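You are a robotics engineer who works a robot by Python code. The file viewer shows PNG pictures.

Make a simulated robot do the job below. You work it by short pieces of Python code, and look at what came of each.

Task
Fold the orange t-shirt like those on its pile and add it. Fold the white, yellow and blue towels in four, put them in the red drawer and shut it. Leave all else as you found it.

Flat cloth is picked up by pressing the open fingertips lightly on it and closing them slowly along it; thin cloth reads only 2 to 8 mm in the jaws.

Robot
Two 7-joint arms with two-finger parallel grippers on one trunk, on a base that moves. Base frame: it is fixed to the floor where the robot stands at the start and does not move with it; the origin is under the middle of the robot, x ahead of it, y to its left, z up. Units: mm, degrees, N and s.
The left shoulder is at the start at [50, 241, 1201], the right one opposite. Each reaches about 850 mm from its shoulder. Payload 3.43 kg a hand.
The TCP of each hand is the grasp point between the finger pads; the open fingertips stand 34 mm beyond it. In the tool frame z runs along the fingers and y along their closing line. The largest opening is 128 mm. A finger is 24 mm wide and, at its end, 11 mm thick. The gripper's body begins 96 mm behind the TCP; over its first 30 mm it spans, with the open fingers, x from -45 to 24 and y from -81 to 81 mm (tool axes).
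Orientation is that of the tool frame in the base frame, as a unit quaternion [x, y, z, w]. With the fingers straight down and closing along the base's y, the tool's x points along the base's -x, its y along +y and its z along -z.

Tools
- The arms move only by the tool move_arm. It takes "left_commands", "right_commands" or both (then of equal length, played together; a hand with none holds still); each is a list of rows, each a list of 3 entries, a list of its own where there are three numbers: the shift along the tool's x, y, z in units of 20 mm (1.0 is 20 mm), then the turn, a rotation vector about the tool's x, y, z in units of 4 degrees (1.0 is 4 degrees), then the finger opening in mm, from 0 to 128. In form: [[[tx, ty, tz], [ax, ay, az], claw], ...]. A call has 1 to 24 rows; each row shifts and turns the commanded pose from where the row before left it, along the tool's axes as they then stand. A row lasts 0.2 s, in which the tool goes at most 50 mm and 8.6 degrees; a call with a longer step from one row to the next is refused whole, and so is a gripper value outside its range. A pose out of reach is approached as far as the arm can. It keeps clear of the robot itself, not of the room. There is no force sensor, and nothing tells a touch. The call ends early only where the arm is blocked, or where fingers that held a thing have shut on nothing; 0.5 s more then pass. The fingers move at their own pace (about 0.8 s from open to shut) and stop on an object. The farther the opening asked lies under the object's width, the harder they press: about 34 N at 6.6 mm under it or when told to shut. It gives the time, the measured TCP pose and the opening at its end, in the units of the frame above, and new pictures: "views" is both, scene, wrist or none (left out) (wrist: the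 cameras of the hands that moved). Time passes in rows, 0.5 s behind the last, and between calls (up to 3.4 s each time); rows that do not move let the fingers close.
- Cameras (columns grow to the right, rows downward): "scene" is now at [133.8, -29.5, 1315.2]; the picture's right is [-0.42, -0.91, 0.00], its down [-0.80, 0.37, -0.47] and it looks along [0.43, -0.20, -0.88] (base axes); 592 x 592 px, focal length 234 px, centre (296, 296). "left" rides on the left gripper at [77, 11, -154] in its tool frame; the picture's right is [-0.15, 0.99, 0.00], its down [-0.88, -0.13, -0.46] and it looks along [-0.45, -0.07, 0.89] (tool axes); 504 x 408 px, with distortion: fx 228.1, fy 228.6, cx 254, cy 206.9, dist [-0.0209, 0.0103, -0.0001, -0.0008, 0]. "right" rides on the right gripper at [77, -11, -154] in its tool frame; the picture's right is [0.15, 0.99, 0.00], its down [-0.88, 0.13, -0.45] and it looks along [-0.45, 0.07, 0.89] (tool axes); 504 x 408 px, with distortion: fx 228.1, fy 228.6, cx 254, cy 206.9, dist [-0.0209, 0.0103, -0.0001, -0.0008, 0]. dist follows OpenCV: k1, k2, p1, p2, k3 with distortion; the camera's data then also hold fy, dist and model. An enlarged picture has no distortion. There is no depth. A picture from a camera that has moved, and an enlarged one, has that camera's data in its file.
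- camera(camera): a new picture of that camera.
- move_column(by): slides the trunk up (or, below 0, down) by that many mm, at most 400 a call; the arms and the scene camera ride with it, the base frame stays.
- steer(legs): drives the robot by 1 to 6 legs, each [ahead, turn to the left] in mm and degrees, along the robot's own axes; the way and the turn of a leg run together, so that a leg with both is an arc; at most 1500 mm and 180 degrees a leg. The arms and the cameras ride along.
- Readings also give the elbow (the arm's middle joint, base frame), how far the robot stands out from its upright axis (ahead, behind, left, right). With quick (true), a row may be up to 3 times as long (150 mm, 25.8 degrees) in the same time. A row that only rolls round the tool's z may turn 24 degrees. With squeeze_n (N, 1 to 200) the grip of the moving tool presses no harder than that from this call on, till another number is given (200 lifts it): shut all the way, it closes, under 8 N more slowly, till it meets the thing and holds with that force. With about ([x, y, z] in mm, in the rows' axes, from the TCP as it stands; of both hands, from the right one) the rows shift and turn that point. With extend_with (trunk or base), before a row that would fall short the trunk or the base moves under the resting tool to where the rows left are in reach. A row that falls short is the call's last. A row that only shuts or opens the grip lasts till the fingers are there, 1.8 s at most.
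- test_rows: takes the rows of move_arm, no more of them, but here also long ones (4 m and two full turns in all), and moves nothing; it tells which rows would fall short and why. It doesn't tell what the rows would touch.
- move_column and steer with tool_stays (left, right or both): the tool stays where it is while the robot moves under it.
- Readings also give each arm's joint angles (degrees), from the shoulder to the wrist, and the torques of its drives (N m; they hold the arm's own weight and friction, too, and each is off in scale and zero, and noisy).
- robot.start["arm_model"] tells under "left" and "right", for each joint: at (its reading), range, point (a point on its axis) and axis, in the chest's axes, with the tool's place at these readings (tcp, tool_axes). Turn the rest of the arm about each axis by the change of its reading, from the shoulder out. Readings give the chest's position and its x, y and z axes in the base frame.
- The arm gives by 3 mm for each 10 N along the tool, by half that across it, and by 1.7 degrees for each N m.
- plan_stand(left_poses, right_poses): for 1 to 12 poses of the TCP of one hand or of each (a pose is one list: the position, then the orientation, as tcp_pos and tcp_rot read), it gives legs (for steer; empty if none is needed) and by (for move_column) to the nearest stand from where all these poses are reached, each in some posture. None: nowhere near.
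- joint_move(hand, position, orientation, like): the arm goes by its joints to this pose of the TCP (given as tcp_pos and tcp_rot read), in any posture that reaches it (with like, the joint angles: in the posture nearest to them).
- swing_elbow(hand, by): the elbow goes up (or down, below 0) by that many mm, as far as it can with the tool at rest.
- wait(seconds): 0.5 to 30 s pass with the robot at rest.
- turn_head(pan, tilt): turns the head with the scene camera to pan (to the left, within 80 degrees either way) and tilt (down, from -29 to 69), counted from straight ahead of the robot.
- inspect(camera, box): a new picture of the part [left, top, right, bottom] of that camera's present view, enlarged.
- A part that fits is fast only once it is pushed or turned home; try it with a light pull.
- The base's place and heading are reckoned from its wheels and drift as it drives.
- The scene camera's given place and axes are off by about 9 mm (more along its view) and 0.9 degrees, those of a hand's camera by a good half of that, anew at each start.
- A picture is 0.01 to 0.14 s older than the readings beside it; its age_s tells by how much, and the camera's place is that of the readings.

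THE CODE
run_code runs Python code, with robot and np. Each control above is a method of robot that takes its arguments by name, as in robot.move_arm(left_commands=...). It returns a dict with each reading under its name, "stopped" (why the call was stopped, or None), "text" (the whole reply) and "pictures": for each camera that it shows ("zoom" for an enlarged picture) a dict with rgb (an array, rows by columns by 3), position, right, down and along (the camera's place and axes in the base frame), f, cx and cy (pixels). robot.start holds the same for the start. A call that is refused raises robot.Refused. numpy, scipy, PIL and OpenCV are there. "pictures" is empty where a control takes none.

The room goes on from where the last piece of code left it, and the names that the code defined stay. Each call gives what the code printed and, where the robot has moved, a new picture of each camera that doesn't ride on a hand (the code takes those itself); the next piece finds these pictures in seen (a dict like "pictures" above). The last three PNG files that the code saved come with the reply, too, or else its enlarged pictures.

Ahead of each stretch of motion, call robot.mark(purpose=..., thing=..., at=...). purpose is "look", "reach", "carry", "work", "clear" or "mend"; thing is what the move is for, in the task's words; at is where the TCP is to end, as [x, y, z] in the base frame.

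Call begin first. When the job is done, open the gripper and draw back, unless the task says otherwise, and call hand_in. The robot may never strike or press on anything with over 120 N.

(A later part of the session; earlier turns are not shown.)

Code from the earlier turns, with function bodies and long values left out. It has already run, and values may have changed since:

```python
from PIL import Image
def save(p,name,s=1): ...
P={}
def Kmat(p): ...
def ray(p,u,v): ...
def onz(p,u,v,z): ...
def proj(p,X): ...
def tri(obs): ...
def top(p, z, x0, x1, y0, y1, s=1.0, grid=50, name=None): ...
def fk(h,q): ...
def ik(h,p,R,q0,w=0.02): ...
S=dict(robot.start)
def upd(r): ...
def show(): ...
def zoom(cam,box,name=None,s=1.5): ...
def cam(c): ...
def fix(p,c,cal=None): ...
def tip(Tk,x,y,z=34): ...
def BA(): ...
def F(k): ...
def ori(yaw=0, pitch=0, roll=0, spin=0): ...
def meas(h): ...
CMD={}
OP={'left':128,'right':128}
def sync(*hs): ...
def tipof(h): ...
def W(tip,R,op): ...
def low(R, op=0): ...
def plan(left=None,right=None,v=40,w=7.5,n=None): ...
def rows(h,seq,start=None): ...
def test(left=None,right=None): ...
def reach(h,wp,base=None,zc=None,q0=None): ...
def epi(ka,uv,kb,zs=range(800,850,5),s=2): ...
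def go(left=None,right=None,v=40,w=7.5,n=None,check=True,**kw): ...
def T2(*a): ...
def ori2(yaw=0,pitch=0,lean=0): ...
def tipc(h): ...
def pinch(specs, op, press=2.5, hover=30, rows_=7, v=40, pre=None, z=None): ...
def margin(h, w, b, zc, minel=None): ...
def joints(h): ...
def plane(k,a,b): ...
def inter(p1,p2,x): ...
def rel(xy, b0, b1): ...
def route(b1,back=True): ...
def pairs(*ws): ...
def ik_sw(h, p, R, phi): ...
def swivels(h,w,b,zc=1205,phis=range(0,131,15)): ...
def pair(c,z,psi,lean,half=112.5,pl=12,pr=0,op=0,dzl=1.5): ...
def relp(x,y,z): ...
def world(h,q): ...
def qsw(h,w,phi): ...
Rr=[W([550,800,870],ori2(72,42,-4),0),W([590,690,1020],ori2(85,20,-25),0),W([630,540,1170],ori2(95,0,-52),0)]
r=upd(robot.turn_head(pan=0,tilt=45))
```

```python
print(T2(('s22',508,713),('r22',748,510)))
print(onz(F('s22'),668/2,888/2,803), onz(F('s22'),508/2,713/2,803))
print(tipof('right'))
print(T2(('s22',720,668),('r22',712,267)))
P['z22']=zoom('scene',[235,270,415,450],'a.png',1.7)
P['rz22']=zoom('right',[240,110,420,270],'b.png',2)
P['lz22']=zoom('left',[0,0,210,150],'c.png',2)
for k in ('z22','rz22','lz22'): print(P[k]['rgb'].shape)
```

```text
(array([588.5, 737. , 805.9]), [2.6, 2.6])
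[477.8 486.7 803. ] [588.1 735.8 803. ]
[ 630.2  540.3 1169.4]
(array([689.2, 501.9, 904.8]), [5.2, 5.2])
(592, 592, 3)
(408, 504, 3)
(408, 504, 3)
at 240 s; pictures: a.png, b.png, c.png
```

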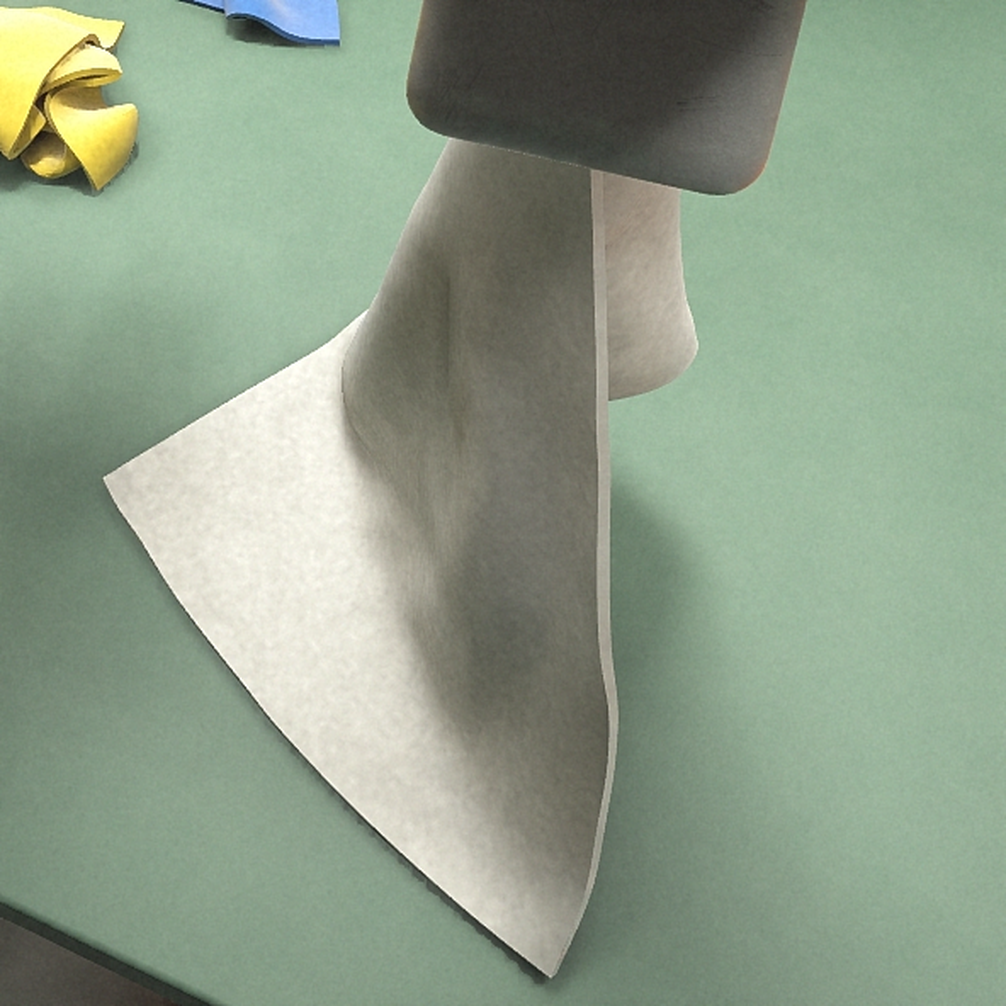

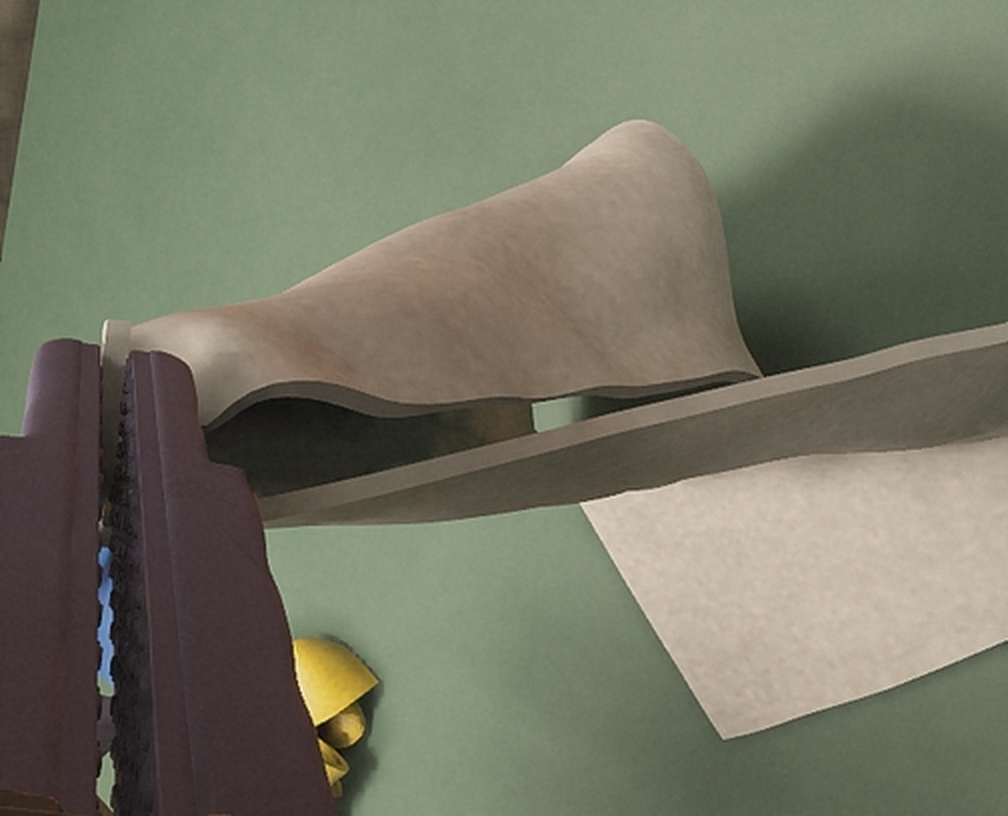

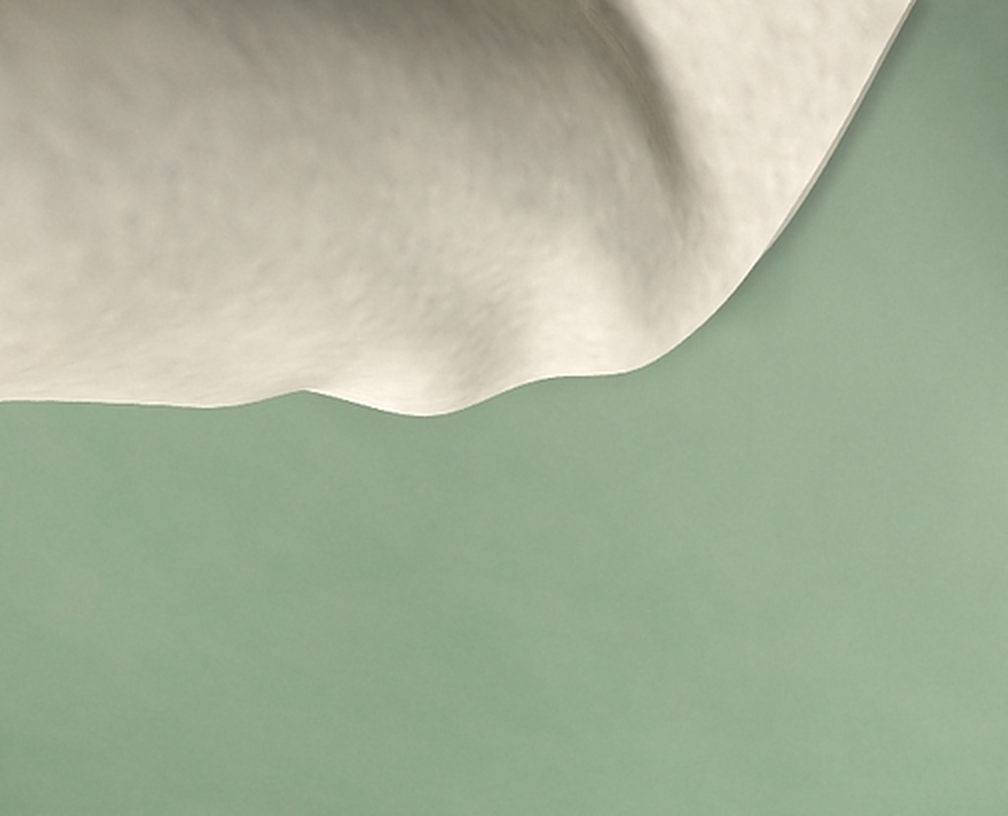

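```python
Lw=[W((560,750,970),ori2(5,10),40),W((475,610,915),ori2(-15,3),36),W((478,520,870),ori2(-24,0),34)]
Rw=[W((660,490,1158),ori2(93,0,-42),0),W((690,440,1140),ori2(91,0,-34),0),W((705,410,1128),ori2(90,0,-30),0)]
reach('left',Lw+[W((490,510,802),ori2(-24,0),34)]);reach('right',Rw)
test(Lw+[W((490,510,802),ori2(-24,0),34)],Rw+Rw[-1:])
print(CMD['left'][0],CMD['right'][0],OP)
```

```text
left [ 554.1  749.5 1003.5] err 0.0 q [ 88.  39. -81. 108.  83. -91.  51.] elb [ 293.3  947.1 1197.3]
left [473.3 610.5 949. ] err 0.0 q [ 83.  24. -87. 119.  82. -92.  58.] elb [ 353.7  894.  1169.7]
left [478. 520. 904.] err 0.0 q [ 79.   5. -92. 107.  78. -90.  55.] elb [ 403.7  811.3 1144. ]
left [490. 510. 836.] err 0.0 q [ 73.   3. -99.  99.  72. -84.  52.] elb [ 401.5  794.7 1110.7]
right [ 637.3  488.8 1183.3] err 0.0 q [128.  31. -96. 122.  85. -98.  16.] elb [ 568.1  193.7 1373.8]
right [ 671.   439.7 1168.2] err 0.0 q [126.  42. -98. 120.  87. -96.   6.] elb [ 569.5  138.9 1345.3]
right [ 688.   410.  1157.4] err 0.0 q [124.  48. -98. 118.  88. -95.  -0.] elb [ 566.1  111.3 1328. ]
every row is in reach
[ 722.8  792.  1051.5] [ 603.3  537.7 1190.9] {'left': 50.0, 'right': 0.0}
at 240 s; pictures: scene
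```

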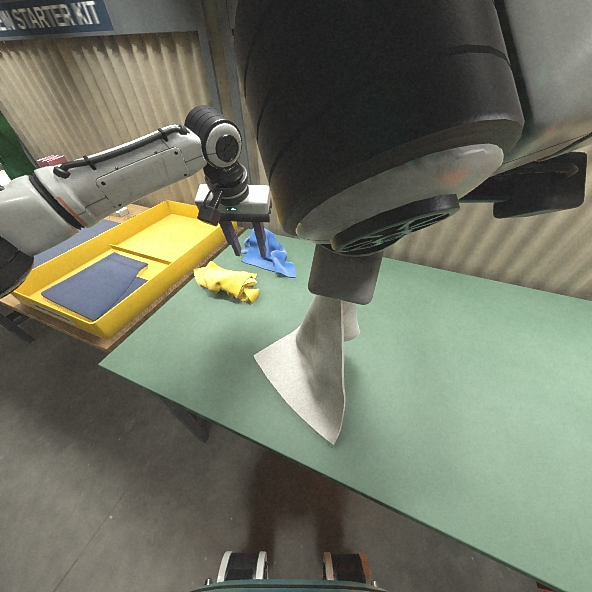

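```python
robot.mark(purpose='reach',thing='white towel, second corner',at=[490,510,836])
go(Lw,Rw,v=40)
P['s23']=cam('scene');P['l23']=cam('left');P['r23']=cam('right')
save(P['s23'],'a.png',2);save(P['l23'],'b.png',2);save(P['r23'],'c.png',2)
```

```text
left tip [477.6 520.1 870.1] err [-0.4  0.1  0.1] ang 0.2 open 33.1 elb [402.0, 811.0, 1137.0] q [77.6, 5.4, -91.2, 107.3, 77.5, -91.4, 54.9]
right tip [ 705.3  410.4 1127.4] err [ 0.3  0.3 -0.6] ang 0.2 open 4.0 elb [566.0, 112.0, 1328.0] q [124.5, 48.0, -98.4, 118.4, 88.4, -95.3, 0.0]
at 243 s; pictures: scene, a.png, b.png, c.png
```

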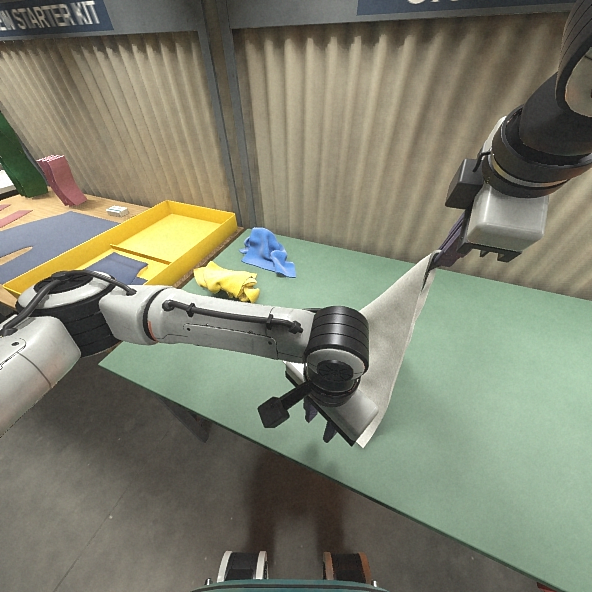

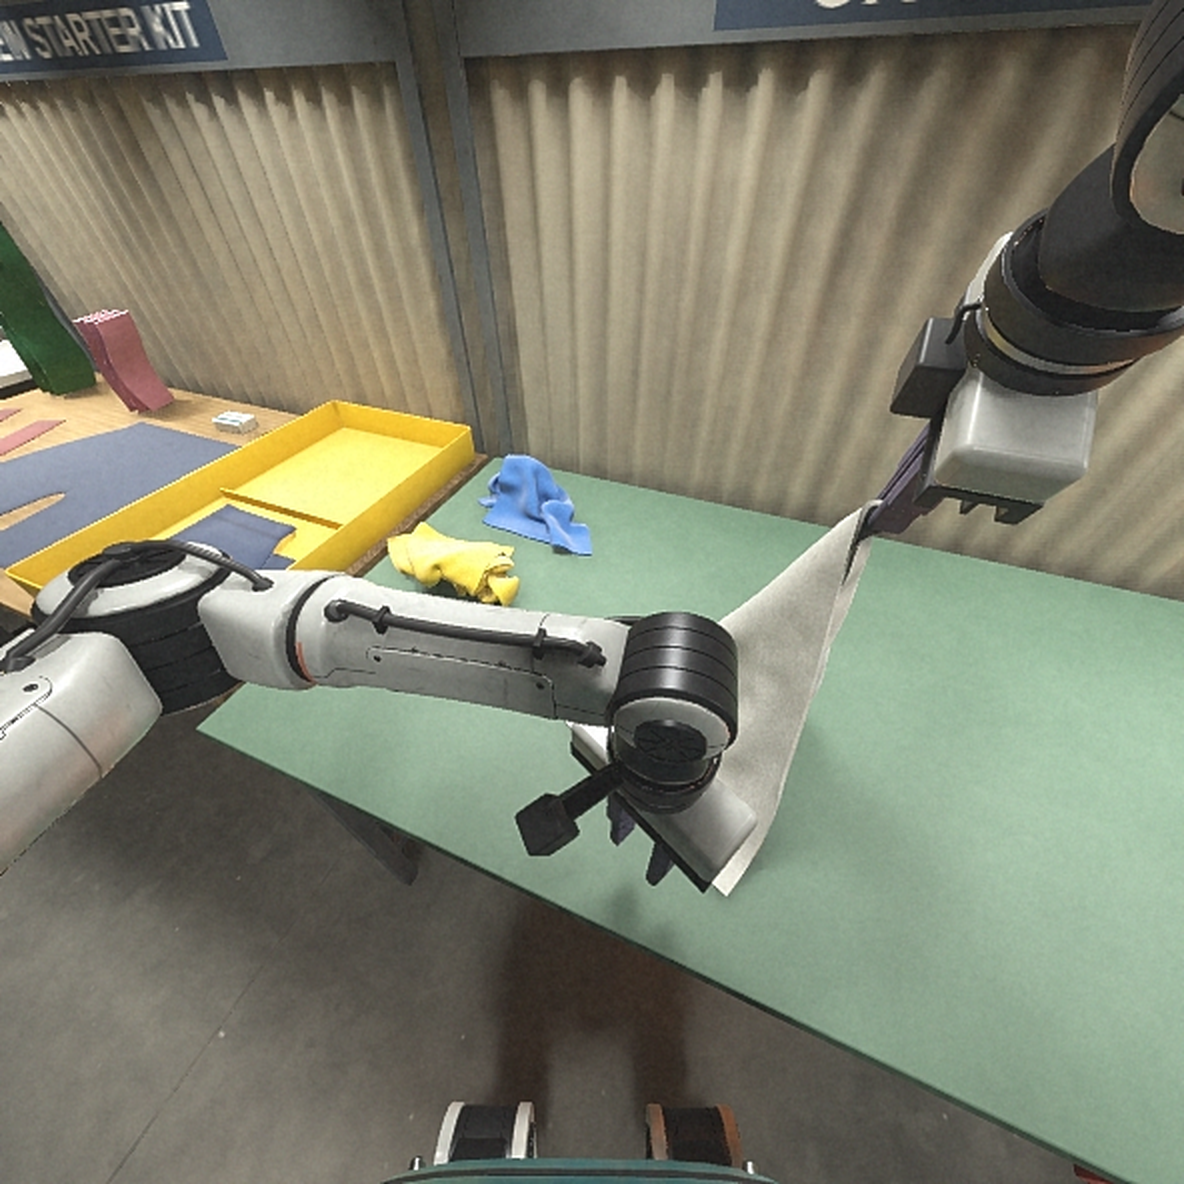

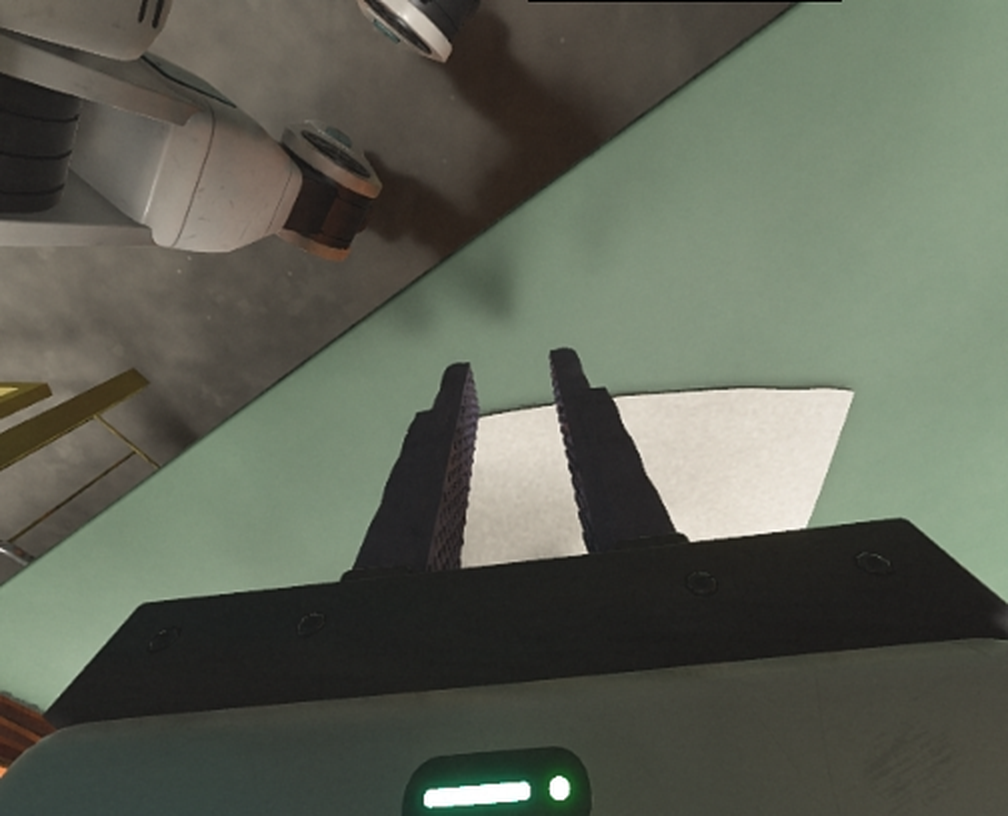

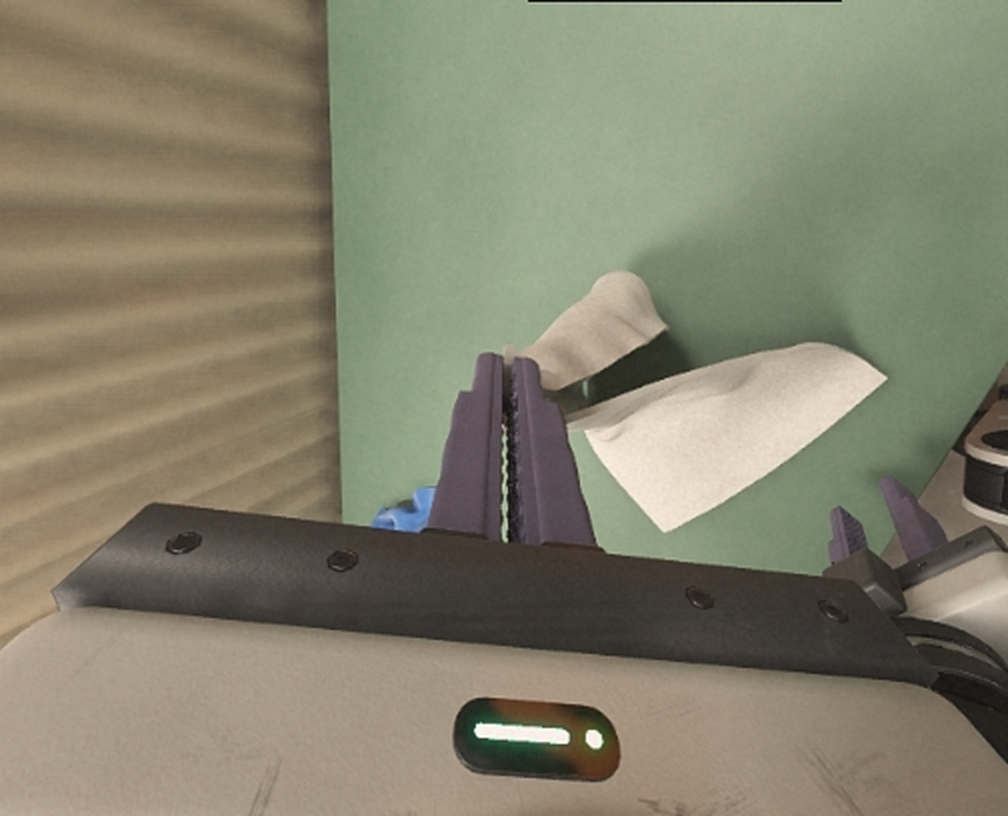

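```python
print('A',T2(('s23',727,895),('r23',887,377)),onz(F('s23'),727/2,895/2,803),onz(F('r23'),887/2,377/2,803))
print('D',T2(('l23',853,391),('r23',665,532)))
for u,v in[(480,414),(550,403),(620,394),(700,389),(760,387),(853,391)]: print(np.round(onz(F('l23'),u/2,v/2,803)))
P['rz23']=zoom('right',[350,140,470,240],'a.png',2)
P['z23']=zoom('scene',[330,370,420,460],'b.png',1.5)
top(F('r23'),803,400,760,300,760,2,50,'c.png');
```

```text
A (array([495.8, 432.3, 802.1]), [1.6, 1.6]) [494.6 431.  803. ] [496.9 433.5 803. ]
D (array([618.6, 677. , 806.4]), [1.5, 1.5])
[510. 476. 803.]
[527. 517. 803.]
[544. 555. 803.]
[568. 598. 803.]
[587. 629. 803.]
[620. 677. 803.]
at 245 s; pictures: a.png, b.png, c.png
```

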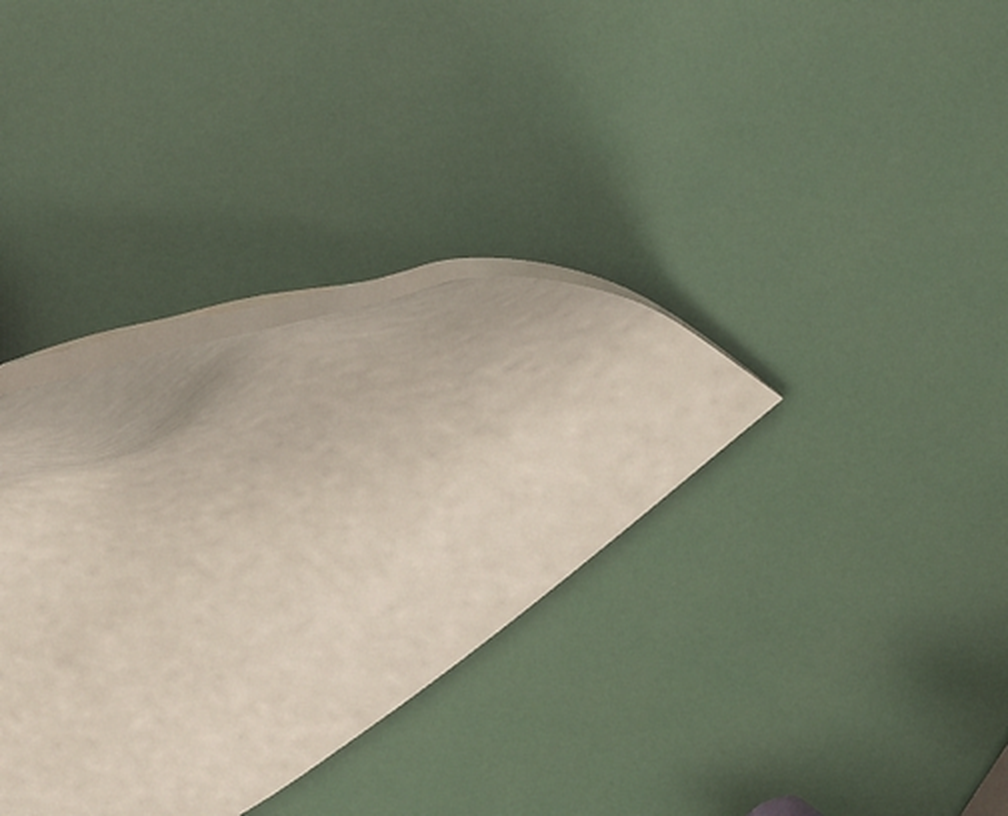

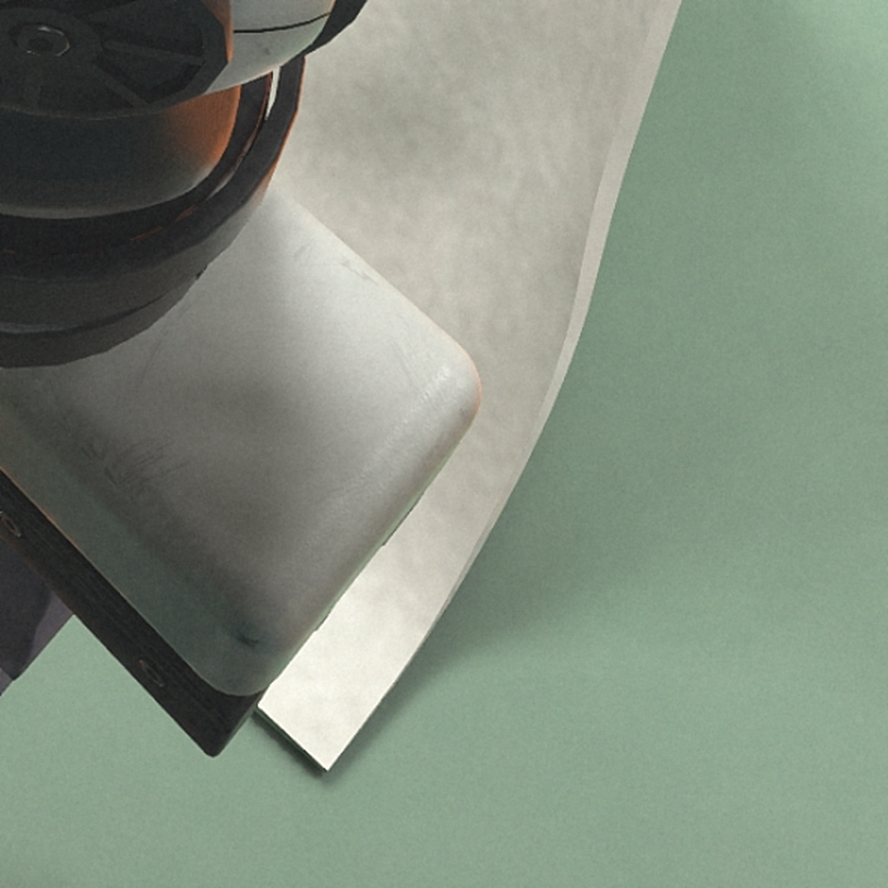

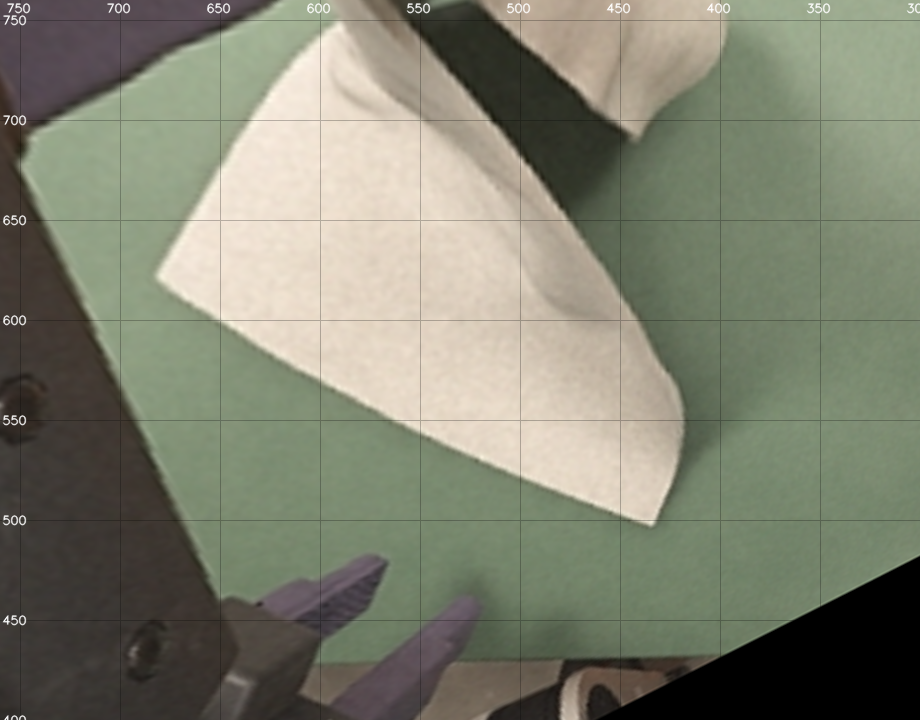

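```python
ZT=803.5
def uv(a): return np.array([np.cos(np.radians(a)),np.sin(np.radians(a))])
A0=np.array([496,432.3]);eB=uv(-19);eD=uv(71)
c=A0+15*eB+26*eD
RL=ori2(-19,0)
robot.mark(purpose='reach',thing='white towel, second corner',at=[*c,836])
A,B,vs,ns=pinch({'left':(c,RL,eD*15,ZT)},34,hover=28)
go(**A,v=vs);go(**B,n=ns)
t=tipc('left')
go([W(t+[0,0,35],RL,0)],v=20)
P['l24']=cam('left');P['r24']=cam('right')
save(P['l24'],'a.png',2);zoom('right',[350,130,490,250],'b.png',2);zoom('left',[200,130,320,230],'c.png',2);
```

```text
left tip [518.  452.  803.8] err [-0.7  0.   2.8] ang 0.1 open 33.1 elb [417.0, 733.0, 1107.0] q [71.9, -9.0, -97.1, 85.7, 72.3, -84.7, 55.0]
left tip [522.4 463.4 803.8] err [-0.7 -1.4  2.8] ang 0.4 open 3.2 elb [415.0, 744.0, 1108.0] q [72.1, -7.1, -96.7, 86.3, 72.6, -84.4, 53.6]
left tip [522.3 465.7 836.6] err [-0.7  0.8  0.6] ang 0.3 open 2.9 elb [419.0, 748.0, 1122.0] q [74.8, -6.7, -93.6, 88.8, 75.1, -88.0, 54.6]
at 250 s; pictures: scene, a.png, b.png, c.png
```

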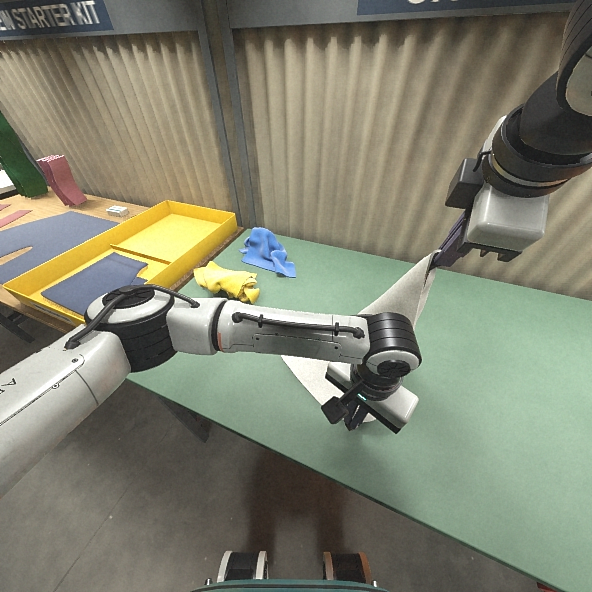

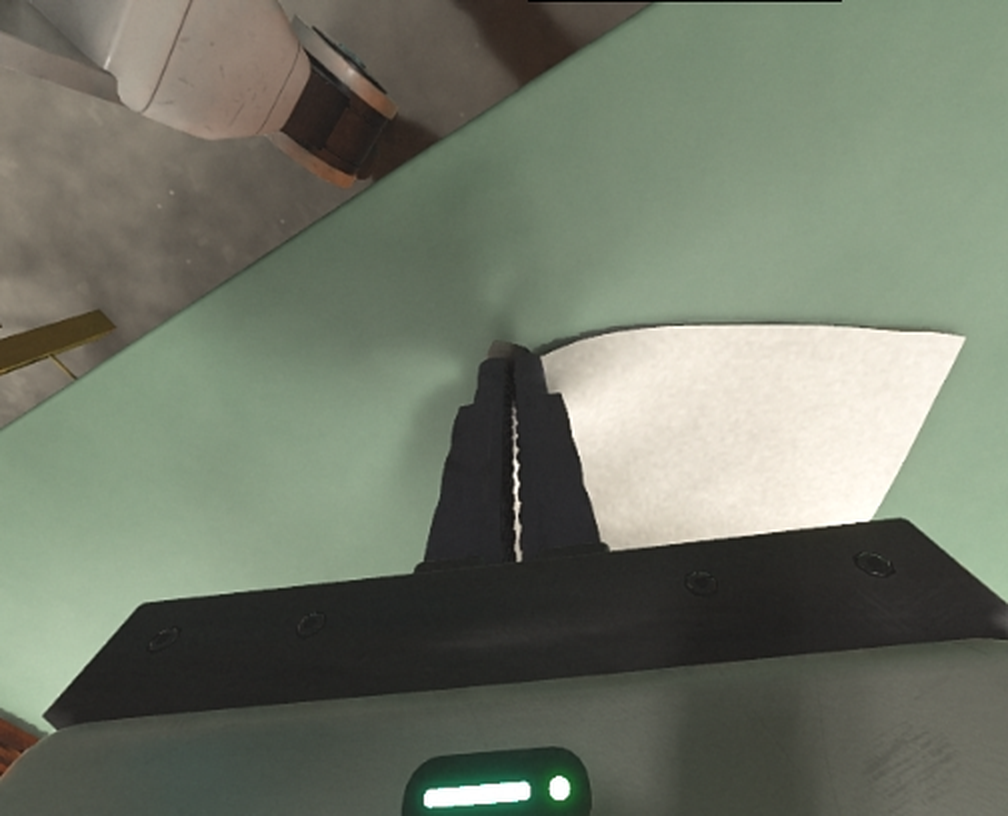

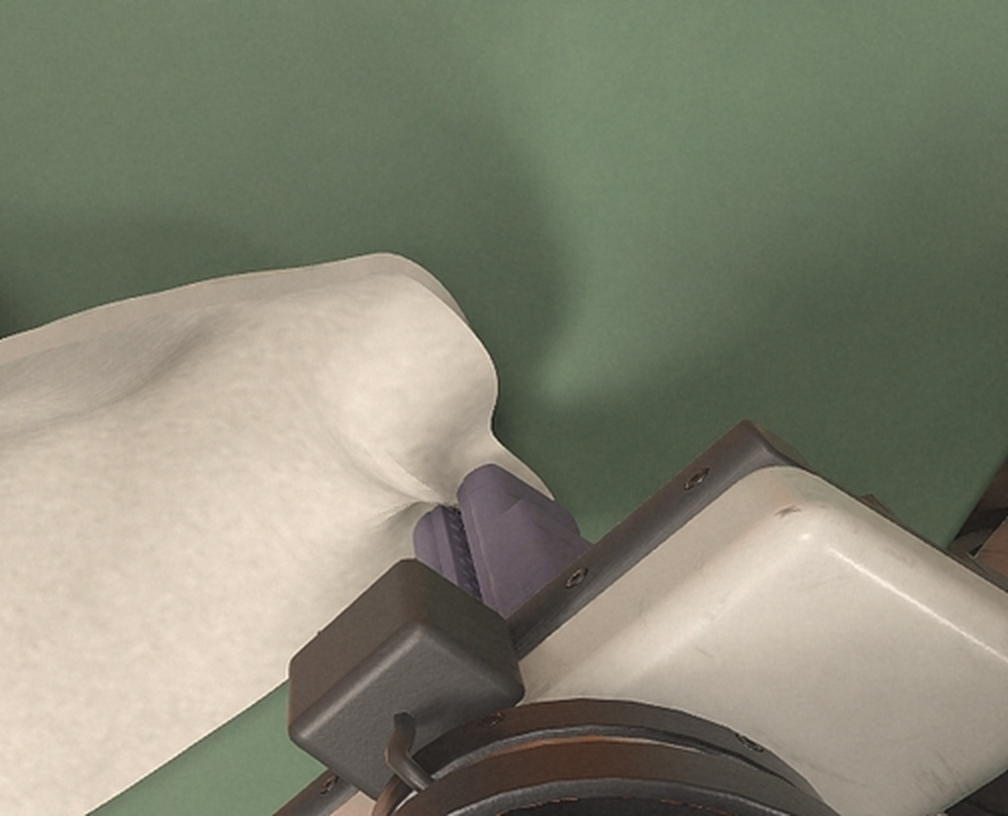

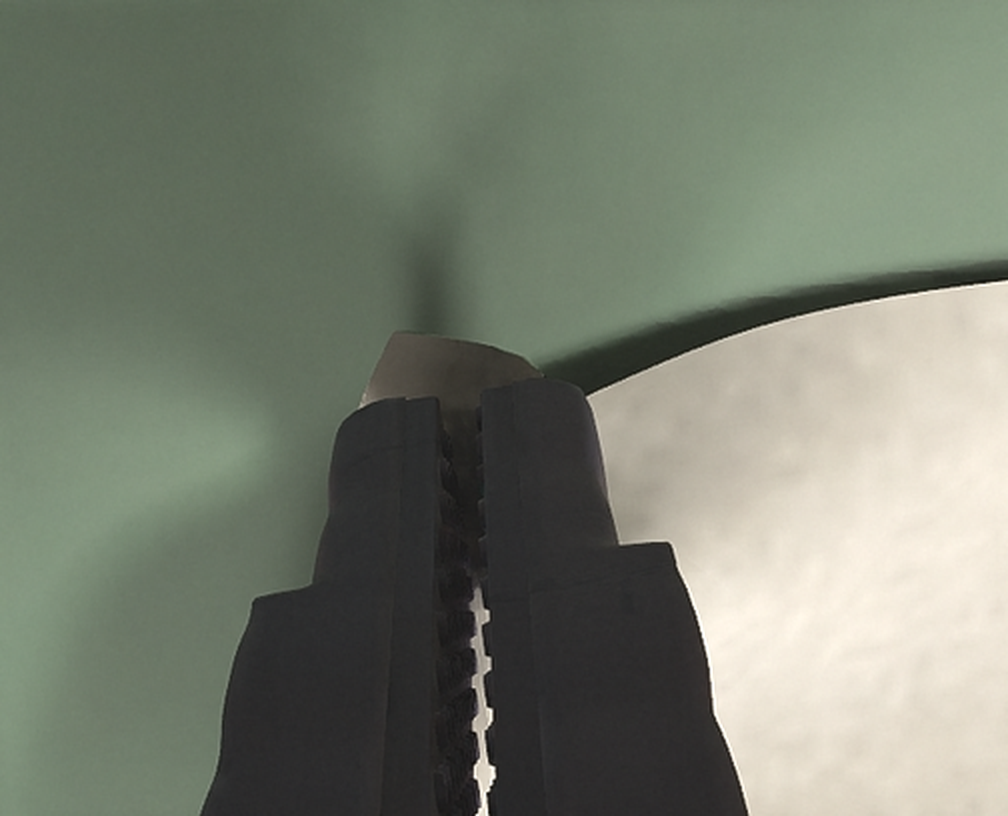

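```python
hd=S['robot x, y, heading'][2]
Lw=[W((520,530,960),ori2(-35,0,8),0),W((540,660,1070),ori2(-55,0,20),0),W(relp(500,145,1115),ori2(hd-90,0,30),0)]
Rw=[W((712,412,1128),ori2(97,0,-30),0),W((718,420,1125),ori2(106,0,-30),0),W(relp(500,-225,1120),ori2(hd+90,0,-30),0)]
robot.mark(purpose='work',thing='white towel, spread it',at=[float(a) for a in Lw[-1][0]])
go(Lw,Rw,v=32)
P['s25']=cam('scene');P['l25']=cam('left');P['r25']=cam('right')
save(P['s25'],'a.png',2);save(P['l25'],'b.png',2);save(P['r25'],'c.png',2)
```

```text
left tip [ 578.6  770.  1115.6] err [-0.3  0.6  0.6] ang 0.2 open 2.9 elb [273.0, 948.0, 1280.0] q [106.9, 40.4, -81.1, 115.6, 81.0, -94.4, -16.1]
right tip [ 721.4  428.3 1120.7] err [0.4 0.3 0.7] ang 0.3 open 4.0 elb [561.0, 81.0, 1301.0] q [120.6, 55.1, -96.1, 118.0, 87.7, -84.6, -26.9]
at 254 s; pictures: scene, a.png, b.png, c.png
```

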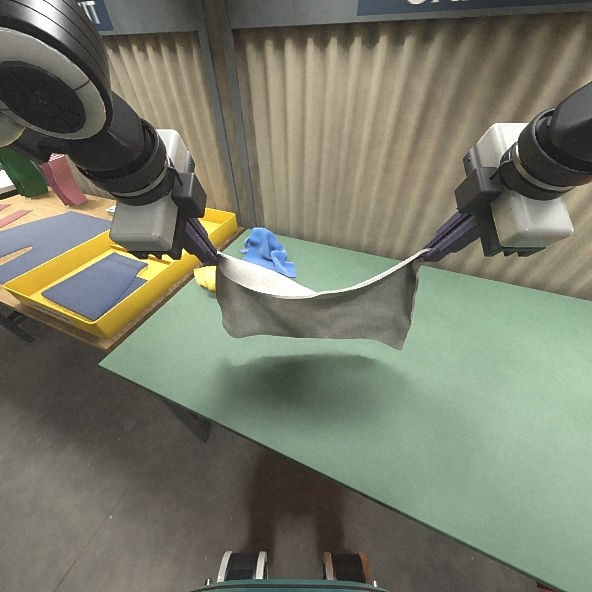

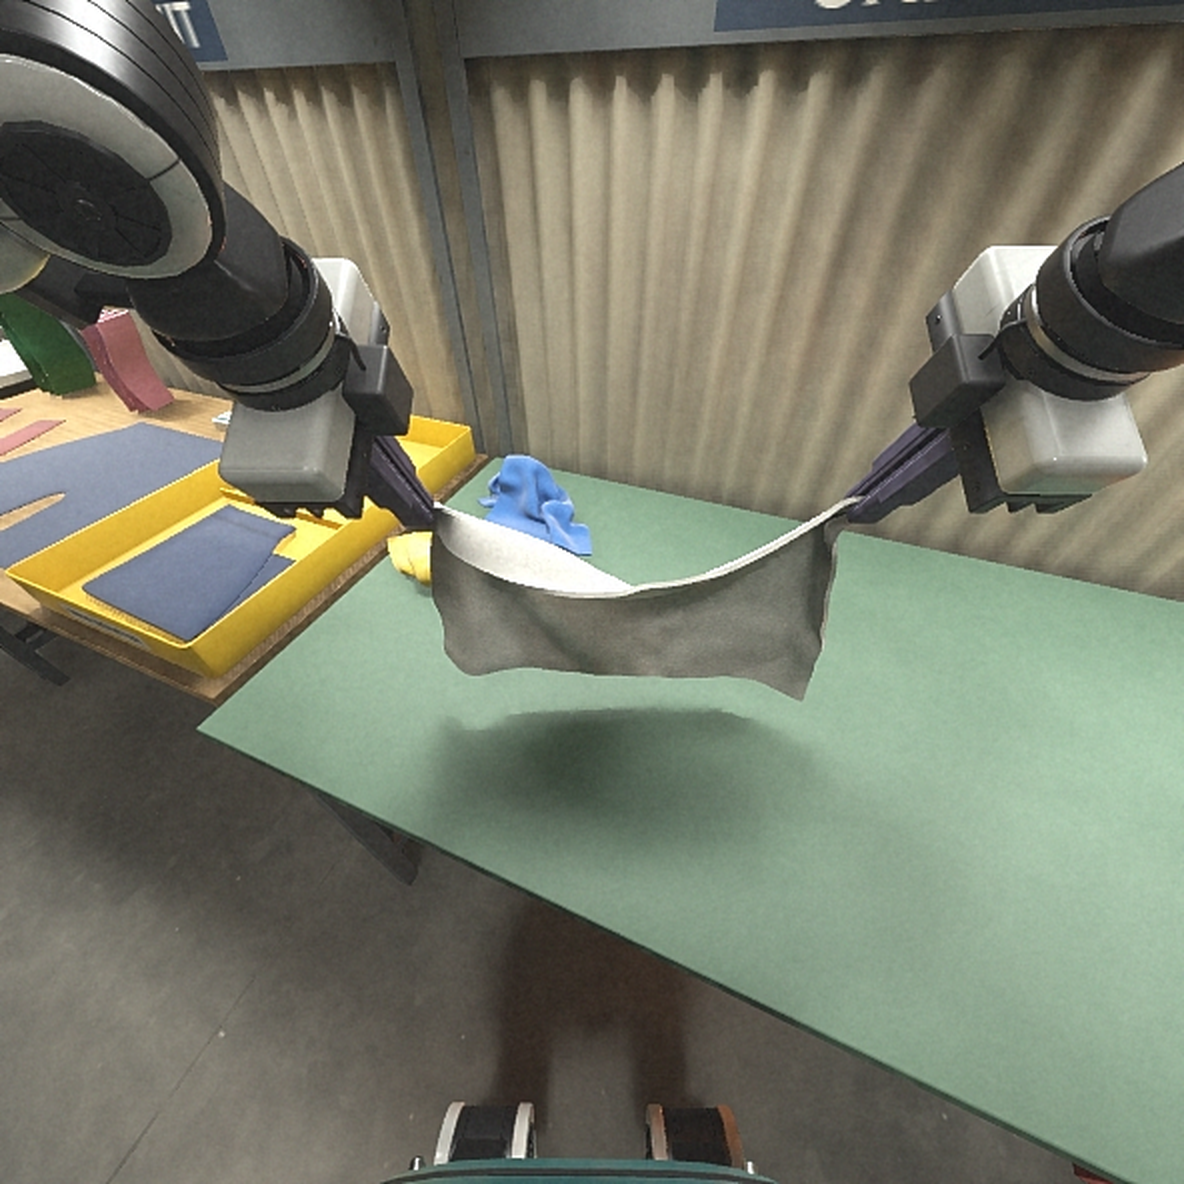

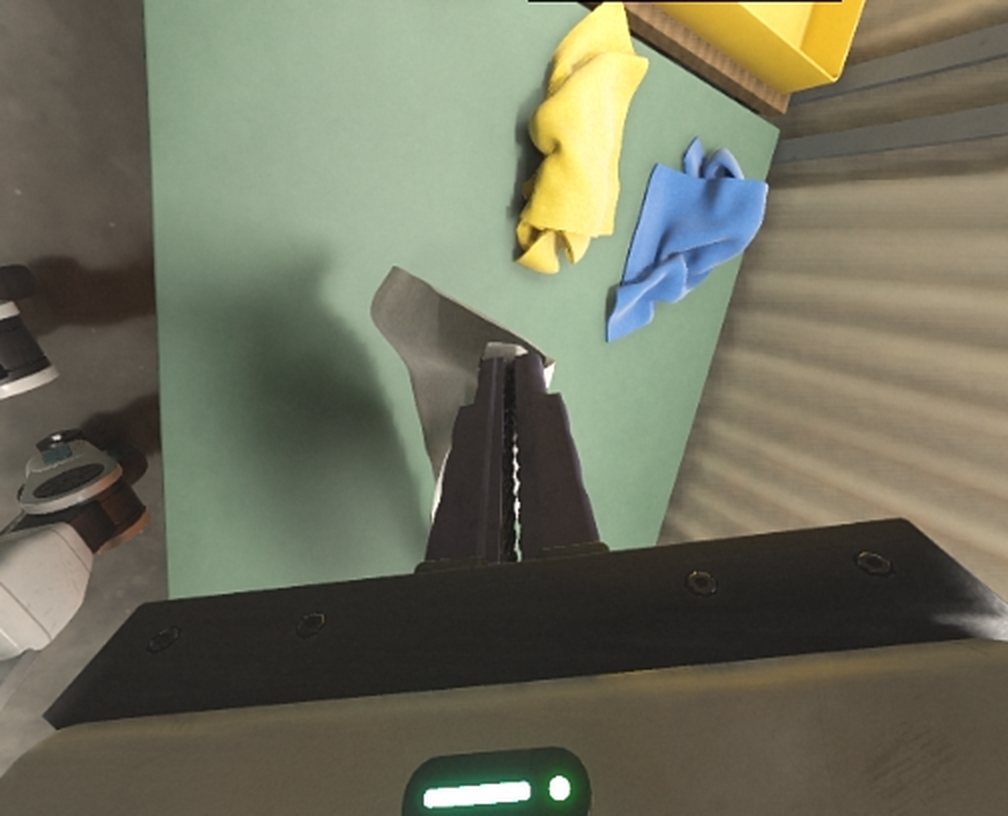

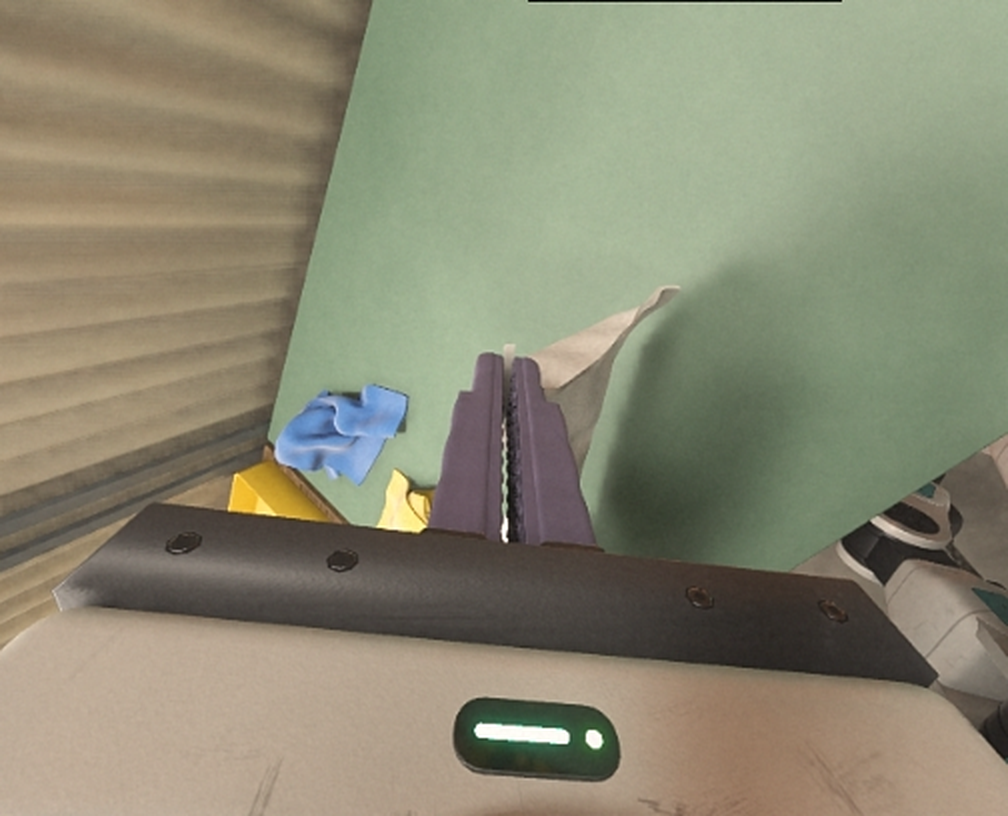

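```python
print('C',T2(('s25',803,700),('r25',680,290)))
print('D?',T2(('s25',445,650),('l25',393,267)),T2(('s25',470,674),('l25',372,310)))
tl,tr=tipof('left'),tipof('right');u=(tl-tr)/np.linalg.norm(tl-tr)
fw=np.array([*uv(hd),0])
pts=[(432,520),(445,548),(475,572),(520,589),(570,596),(625,594),(680,585),(730,568),(780,543),(820,518),(850,503)]
for a in(0,20,40,60):
    d=-fw*np.cos(np.radians(a))-np.array([0,0,1])*np.sin(np.radians(a));n=np.cross(u,d)
    X=[]
    for p in pts:
        o,r=ray(F('s25'),p[0]/2,p[1]/2);X.append(o+r*((tl-o)@n)/(r@n))
    X=np.array(X);print(a,'len %.0f'%np.linalg.norm(np.diff(X,axis=0),axis=1).sum(),'chord %.0f'%np.linalg.norm(X[0]-X[-1]),'sag %.0f'%((X-tl)@d).max(),np.round((X[0]-tl)@u),np.round((X[-1]-tr)@u))
P['z25']=zoom('scene',[190,200,450,380],'a.png',1.7)
zoom('left',[170,110,300,230],'b.png',2);
```

```text
C (array([702.3, 400.3, 874.9]), [1.3, 1.3])
D? (array([584. , 804.5, 905.4]), [0.0, 0.0]) (array([575.5, 767.1, 888.8]), [0.4, 0.4])
0 len 420 chord 351 sag 103 -14.0 6.0
20 len 398 chord 351 sag 80 -12.0 8.0
40 len 393 chord 352 sag 72 -11.0 8.0
60 len 398 chord 352 sag 74 -10.0 9.0
at 257 s; pictures: a.png, b.png
```

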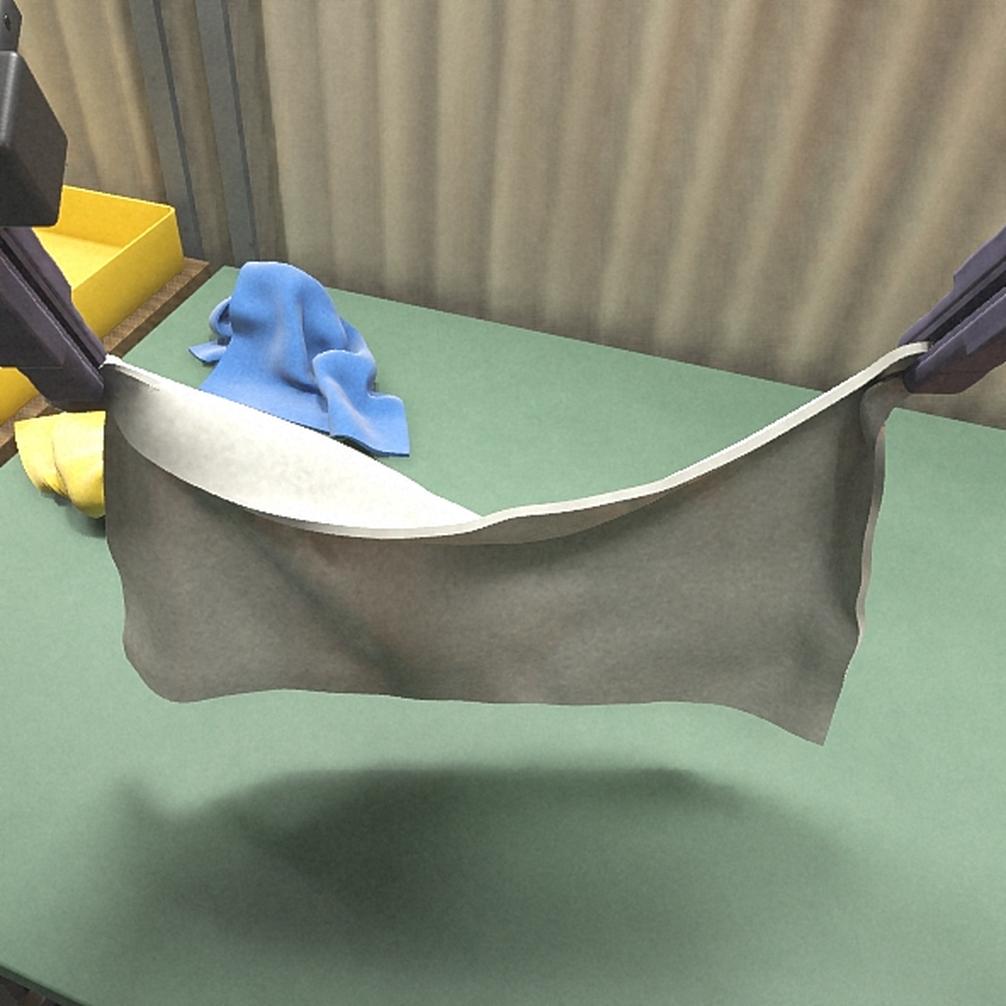

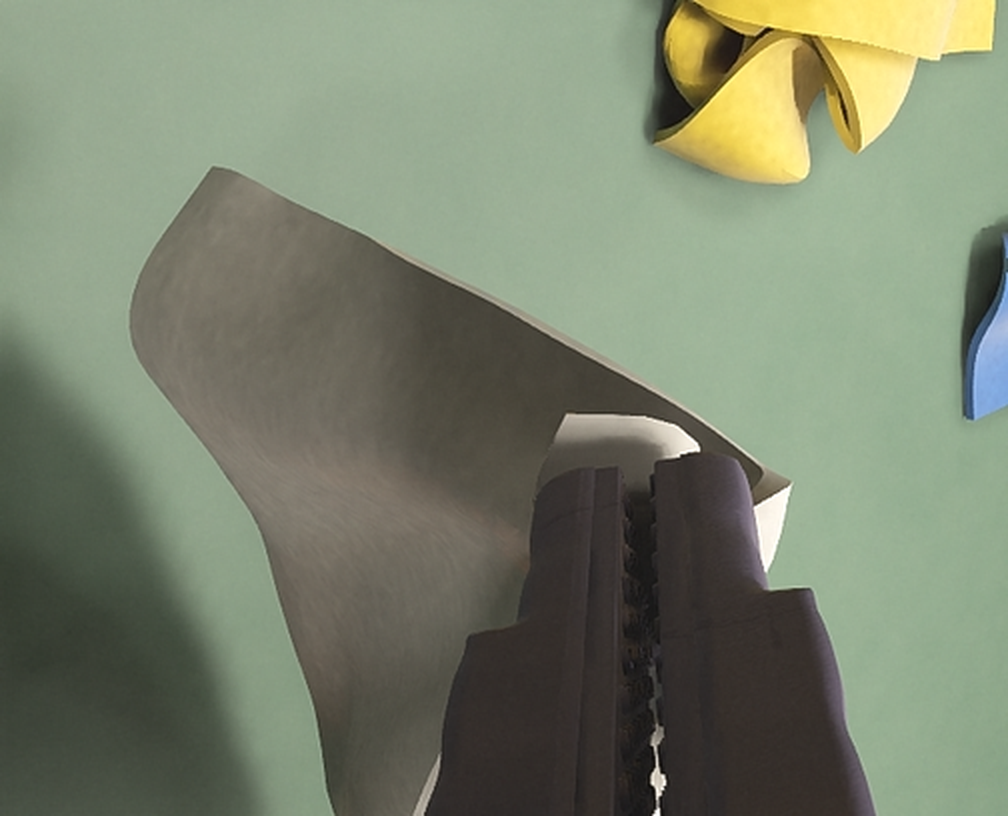

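```python
robot.mark(purpose='carry',thing='white towel',at=[655,403,1147])
r=upd(robot.steer(legs=[[0,-hd]]));sync();show()
print(tipof('left'),tipof('right'))
def pr(xl,xr,yc,z,lean,half,op=0,dzl=0,pl=0,prr=0):
    # both hands, edge along y; lean>0: fingers point away from the robot
    return W((xl,yc+half,z+dzl),ori2(-90,-pl,lean),op),W((xr,yc-half,z),ori2(90,prr,-lean),op)
yc=403
ws=[pr(672,672,yc,1075,30,201,dzl=-15),pr(625,625,yc,1020,30,201,dzl=-15),pr(545,540,yc,950,25,201,dzl=-12),pr(460,448,yc,895,15,201,dzl=-8)]
ws2=[pr(510,505,yc,905,0,201),pr(570,575,yc,880,-15,201),pr(610,622,yc,825,-30,201)]
Lw,Rw=pairs(*ws,*ws2);reach('left',Lw);reach('right',Rw);test(Lw,Rw);
```

```text
t 259.4 base [169.8, 440.6, 0.6] chest [173.1, 443.6, 1204.6] out [510.0, 280.0, 490.0, 540.0]
left [655.1, 591.3, 1144.2] [0.681, 0.684, 0.185, 0.184] 2.5 q [106.9, 40.4, -81.1, 115.6, 80.9, -94.5, -15.9] elb [457.0, 872.0, 1280.0]
right [657.5, 220.9, 1149.7] [0.685, -0.681, 0.184, -0.183] 4.0 q [120.6, 54.9, -96.1, 118.0, 87.5, -84.9, -26.7] elb [395.0, -38.0, 1302.0]
[ 672.2  591.4 1114.8] [ 674.5  220.9 1120.3]
left [ 655.   604.  1089.4] err 0.0 q [101.  44. -85. 120.  74. -89. -16.] elb [ 445.7  887.4 1251.9]
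left [ 608.   604.  1034.4] err 0.0 q [ 96.  48. -89. 132.  67. -88.  -6.] elb [ 437.7  899.9 1228.2]
left [530.6 604.  968.8] err 0.0 q [ 89.  49. -94. 144.  60. -90.   5.] elb [ 434.4  904.3 1197.5]
left [451.2 604.  919.8] err 19.8 q [  84.   45. -100.  144.   65.  -89.   11.] elb [ 448.1  888.3 1177.1]
left [510. 604. 939.] err 0.0 q [ 86.  47. -92. 128.  85. -88.  -9.] elb [ 441.7  896.5 1189.1]
left [578.8 604.  912.8] err 0.0 q [ 82.  36. -91.  97.  96. -93. -30.] elb [ 474.1  853.3 1168.8]
left [627.  604.  854.4] err 0.0 q [  76.   20.  -92.   58.  101. -101.  -52.] elb [ 505.2  771.2 1129.4]
right [ 655.   202.  1104.4] err 0.0 q [115.  59. -97. 122.  81. -82. -26.] elb [ 384.8  -55.1 1275.4]
right [ 608.   202.  1049.4] err 0.0 q [ 110.   65. -101.  135.   73.  -79.  -18.] elb [ 365.3  -71.6 1252.7]
right [525.6 202.  980.8] err 15.7 q [ 102.   69. -104.  144.   69.  -80.  -12.] elb [ 352.5  -81.2 1226.9]
right [439.2 202.  927.8] err 43.5 q [  90.   69. -103.  144.   74.  -81.  -13.] elb [ 355.   -80.9 1200.3]
right [505. 202. 939.] err 0.0 q [  93.   64. -100.  132.   86.  -84.  -21.] elb [ 378.4  -68.6 1208.7]
right [583.8 202.  912.8] err 0.0 q [ 88.  48. -98.  99.  99. -90. -40.] elb [ 444.9  -16.4 1193.1]
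right [639.  202.  854.4] err 0.0 q [ 79.  28. -99.  57. 104. -99. -60.] elb [ 500.1   73.2 1147.4]
left hand would fall short: row 4 (row 4: joint 4 at its end (1 is at the shoulder); short by 94.0 mm and 10.0 degrees; another posture of the arm reaches the last pose; with extend_with the robot looks for a place from which the rows are in reach)
right hand would fall short: row 3, 4, 5 (row 3: joint 4 at its end (1 is at the shoulder); short by 41.0 mm and 2.0 degrees; another posture of the arm reaches the last pose; with extend_with the robot looks for a place from which the rows are in reach)
at 260 s; pictures: scene
```

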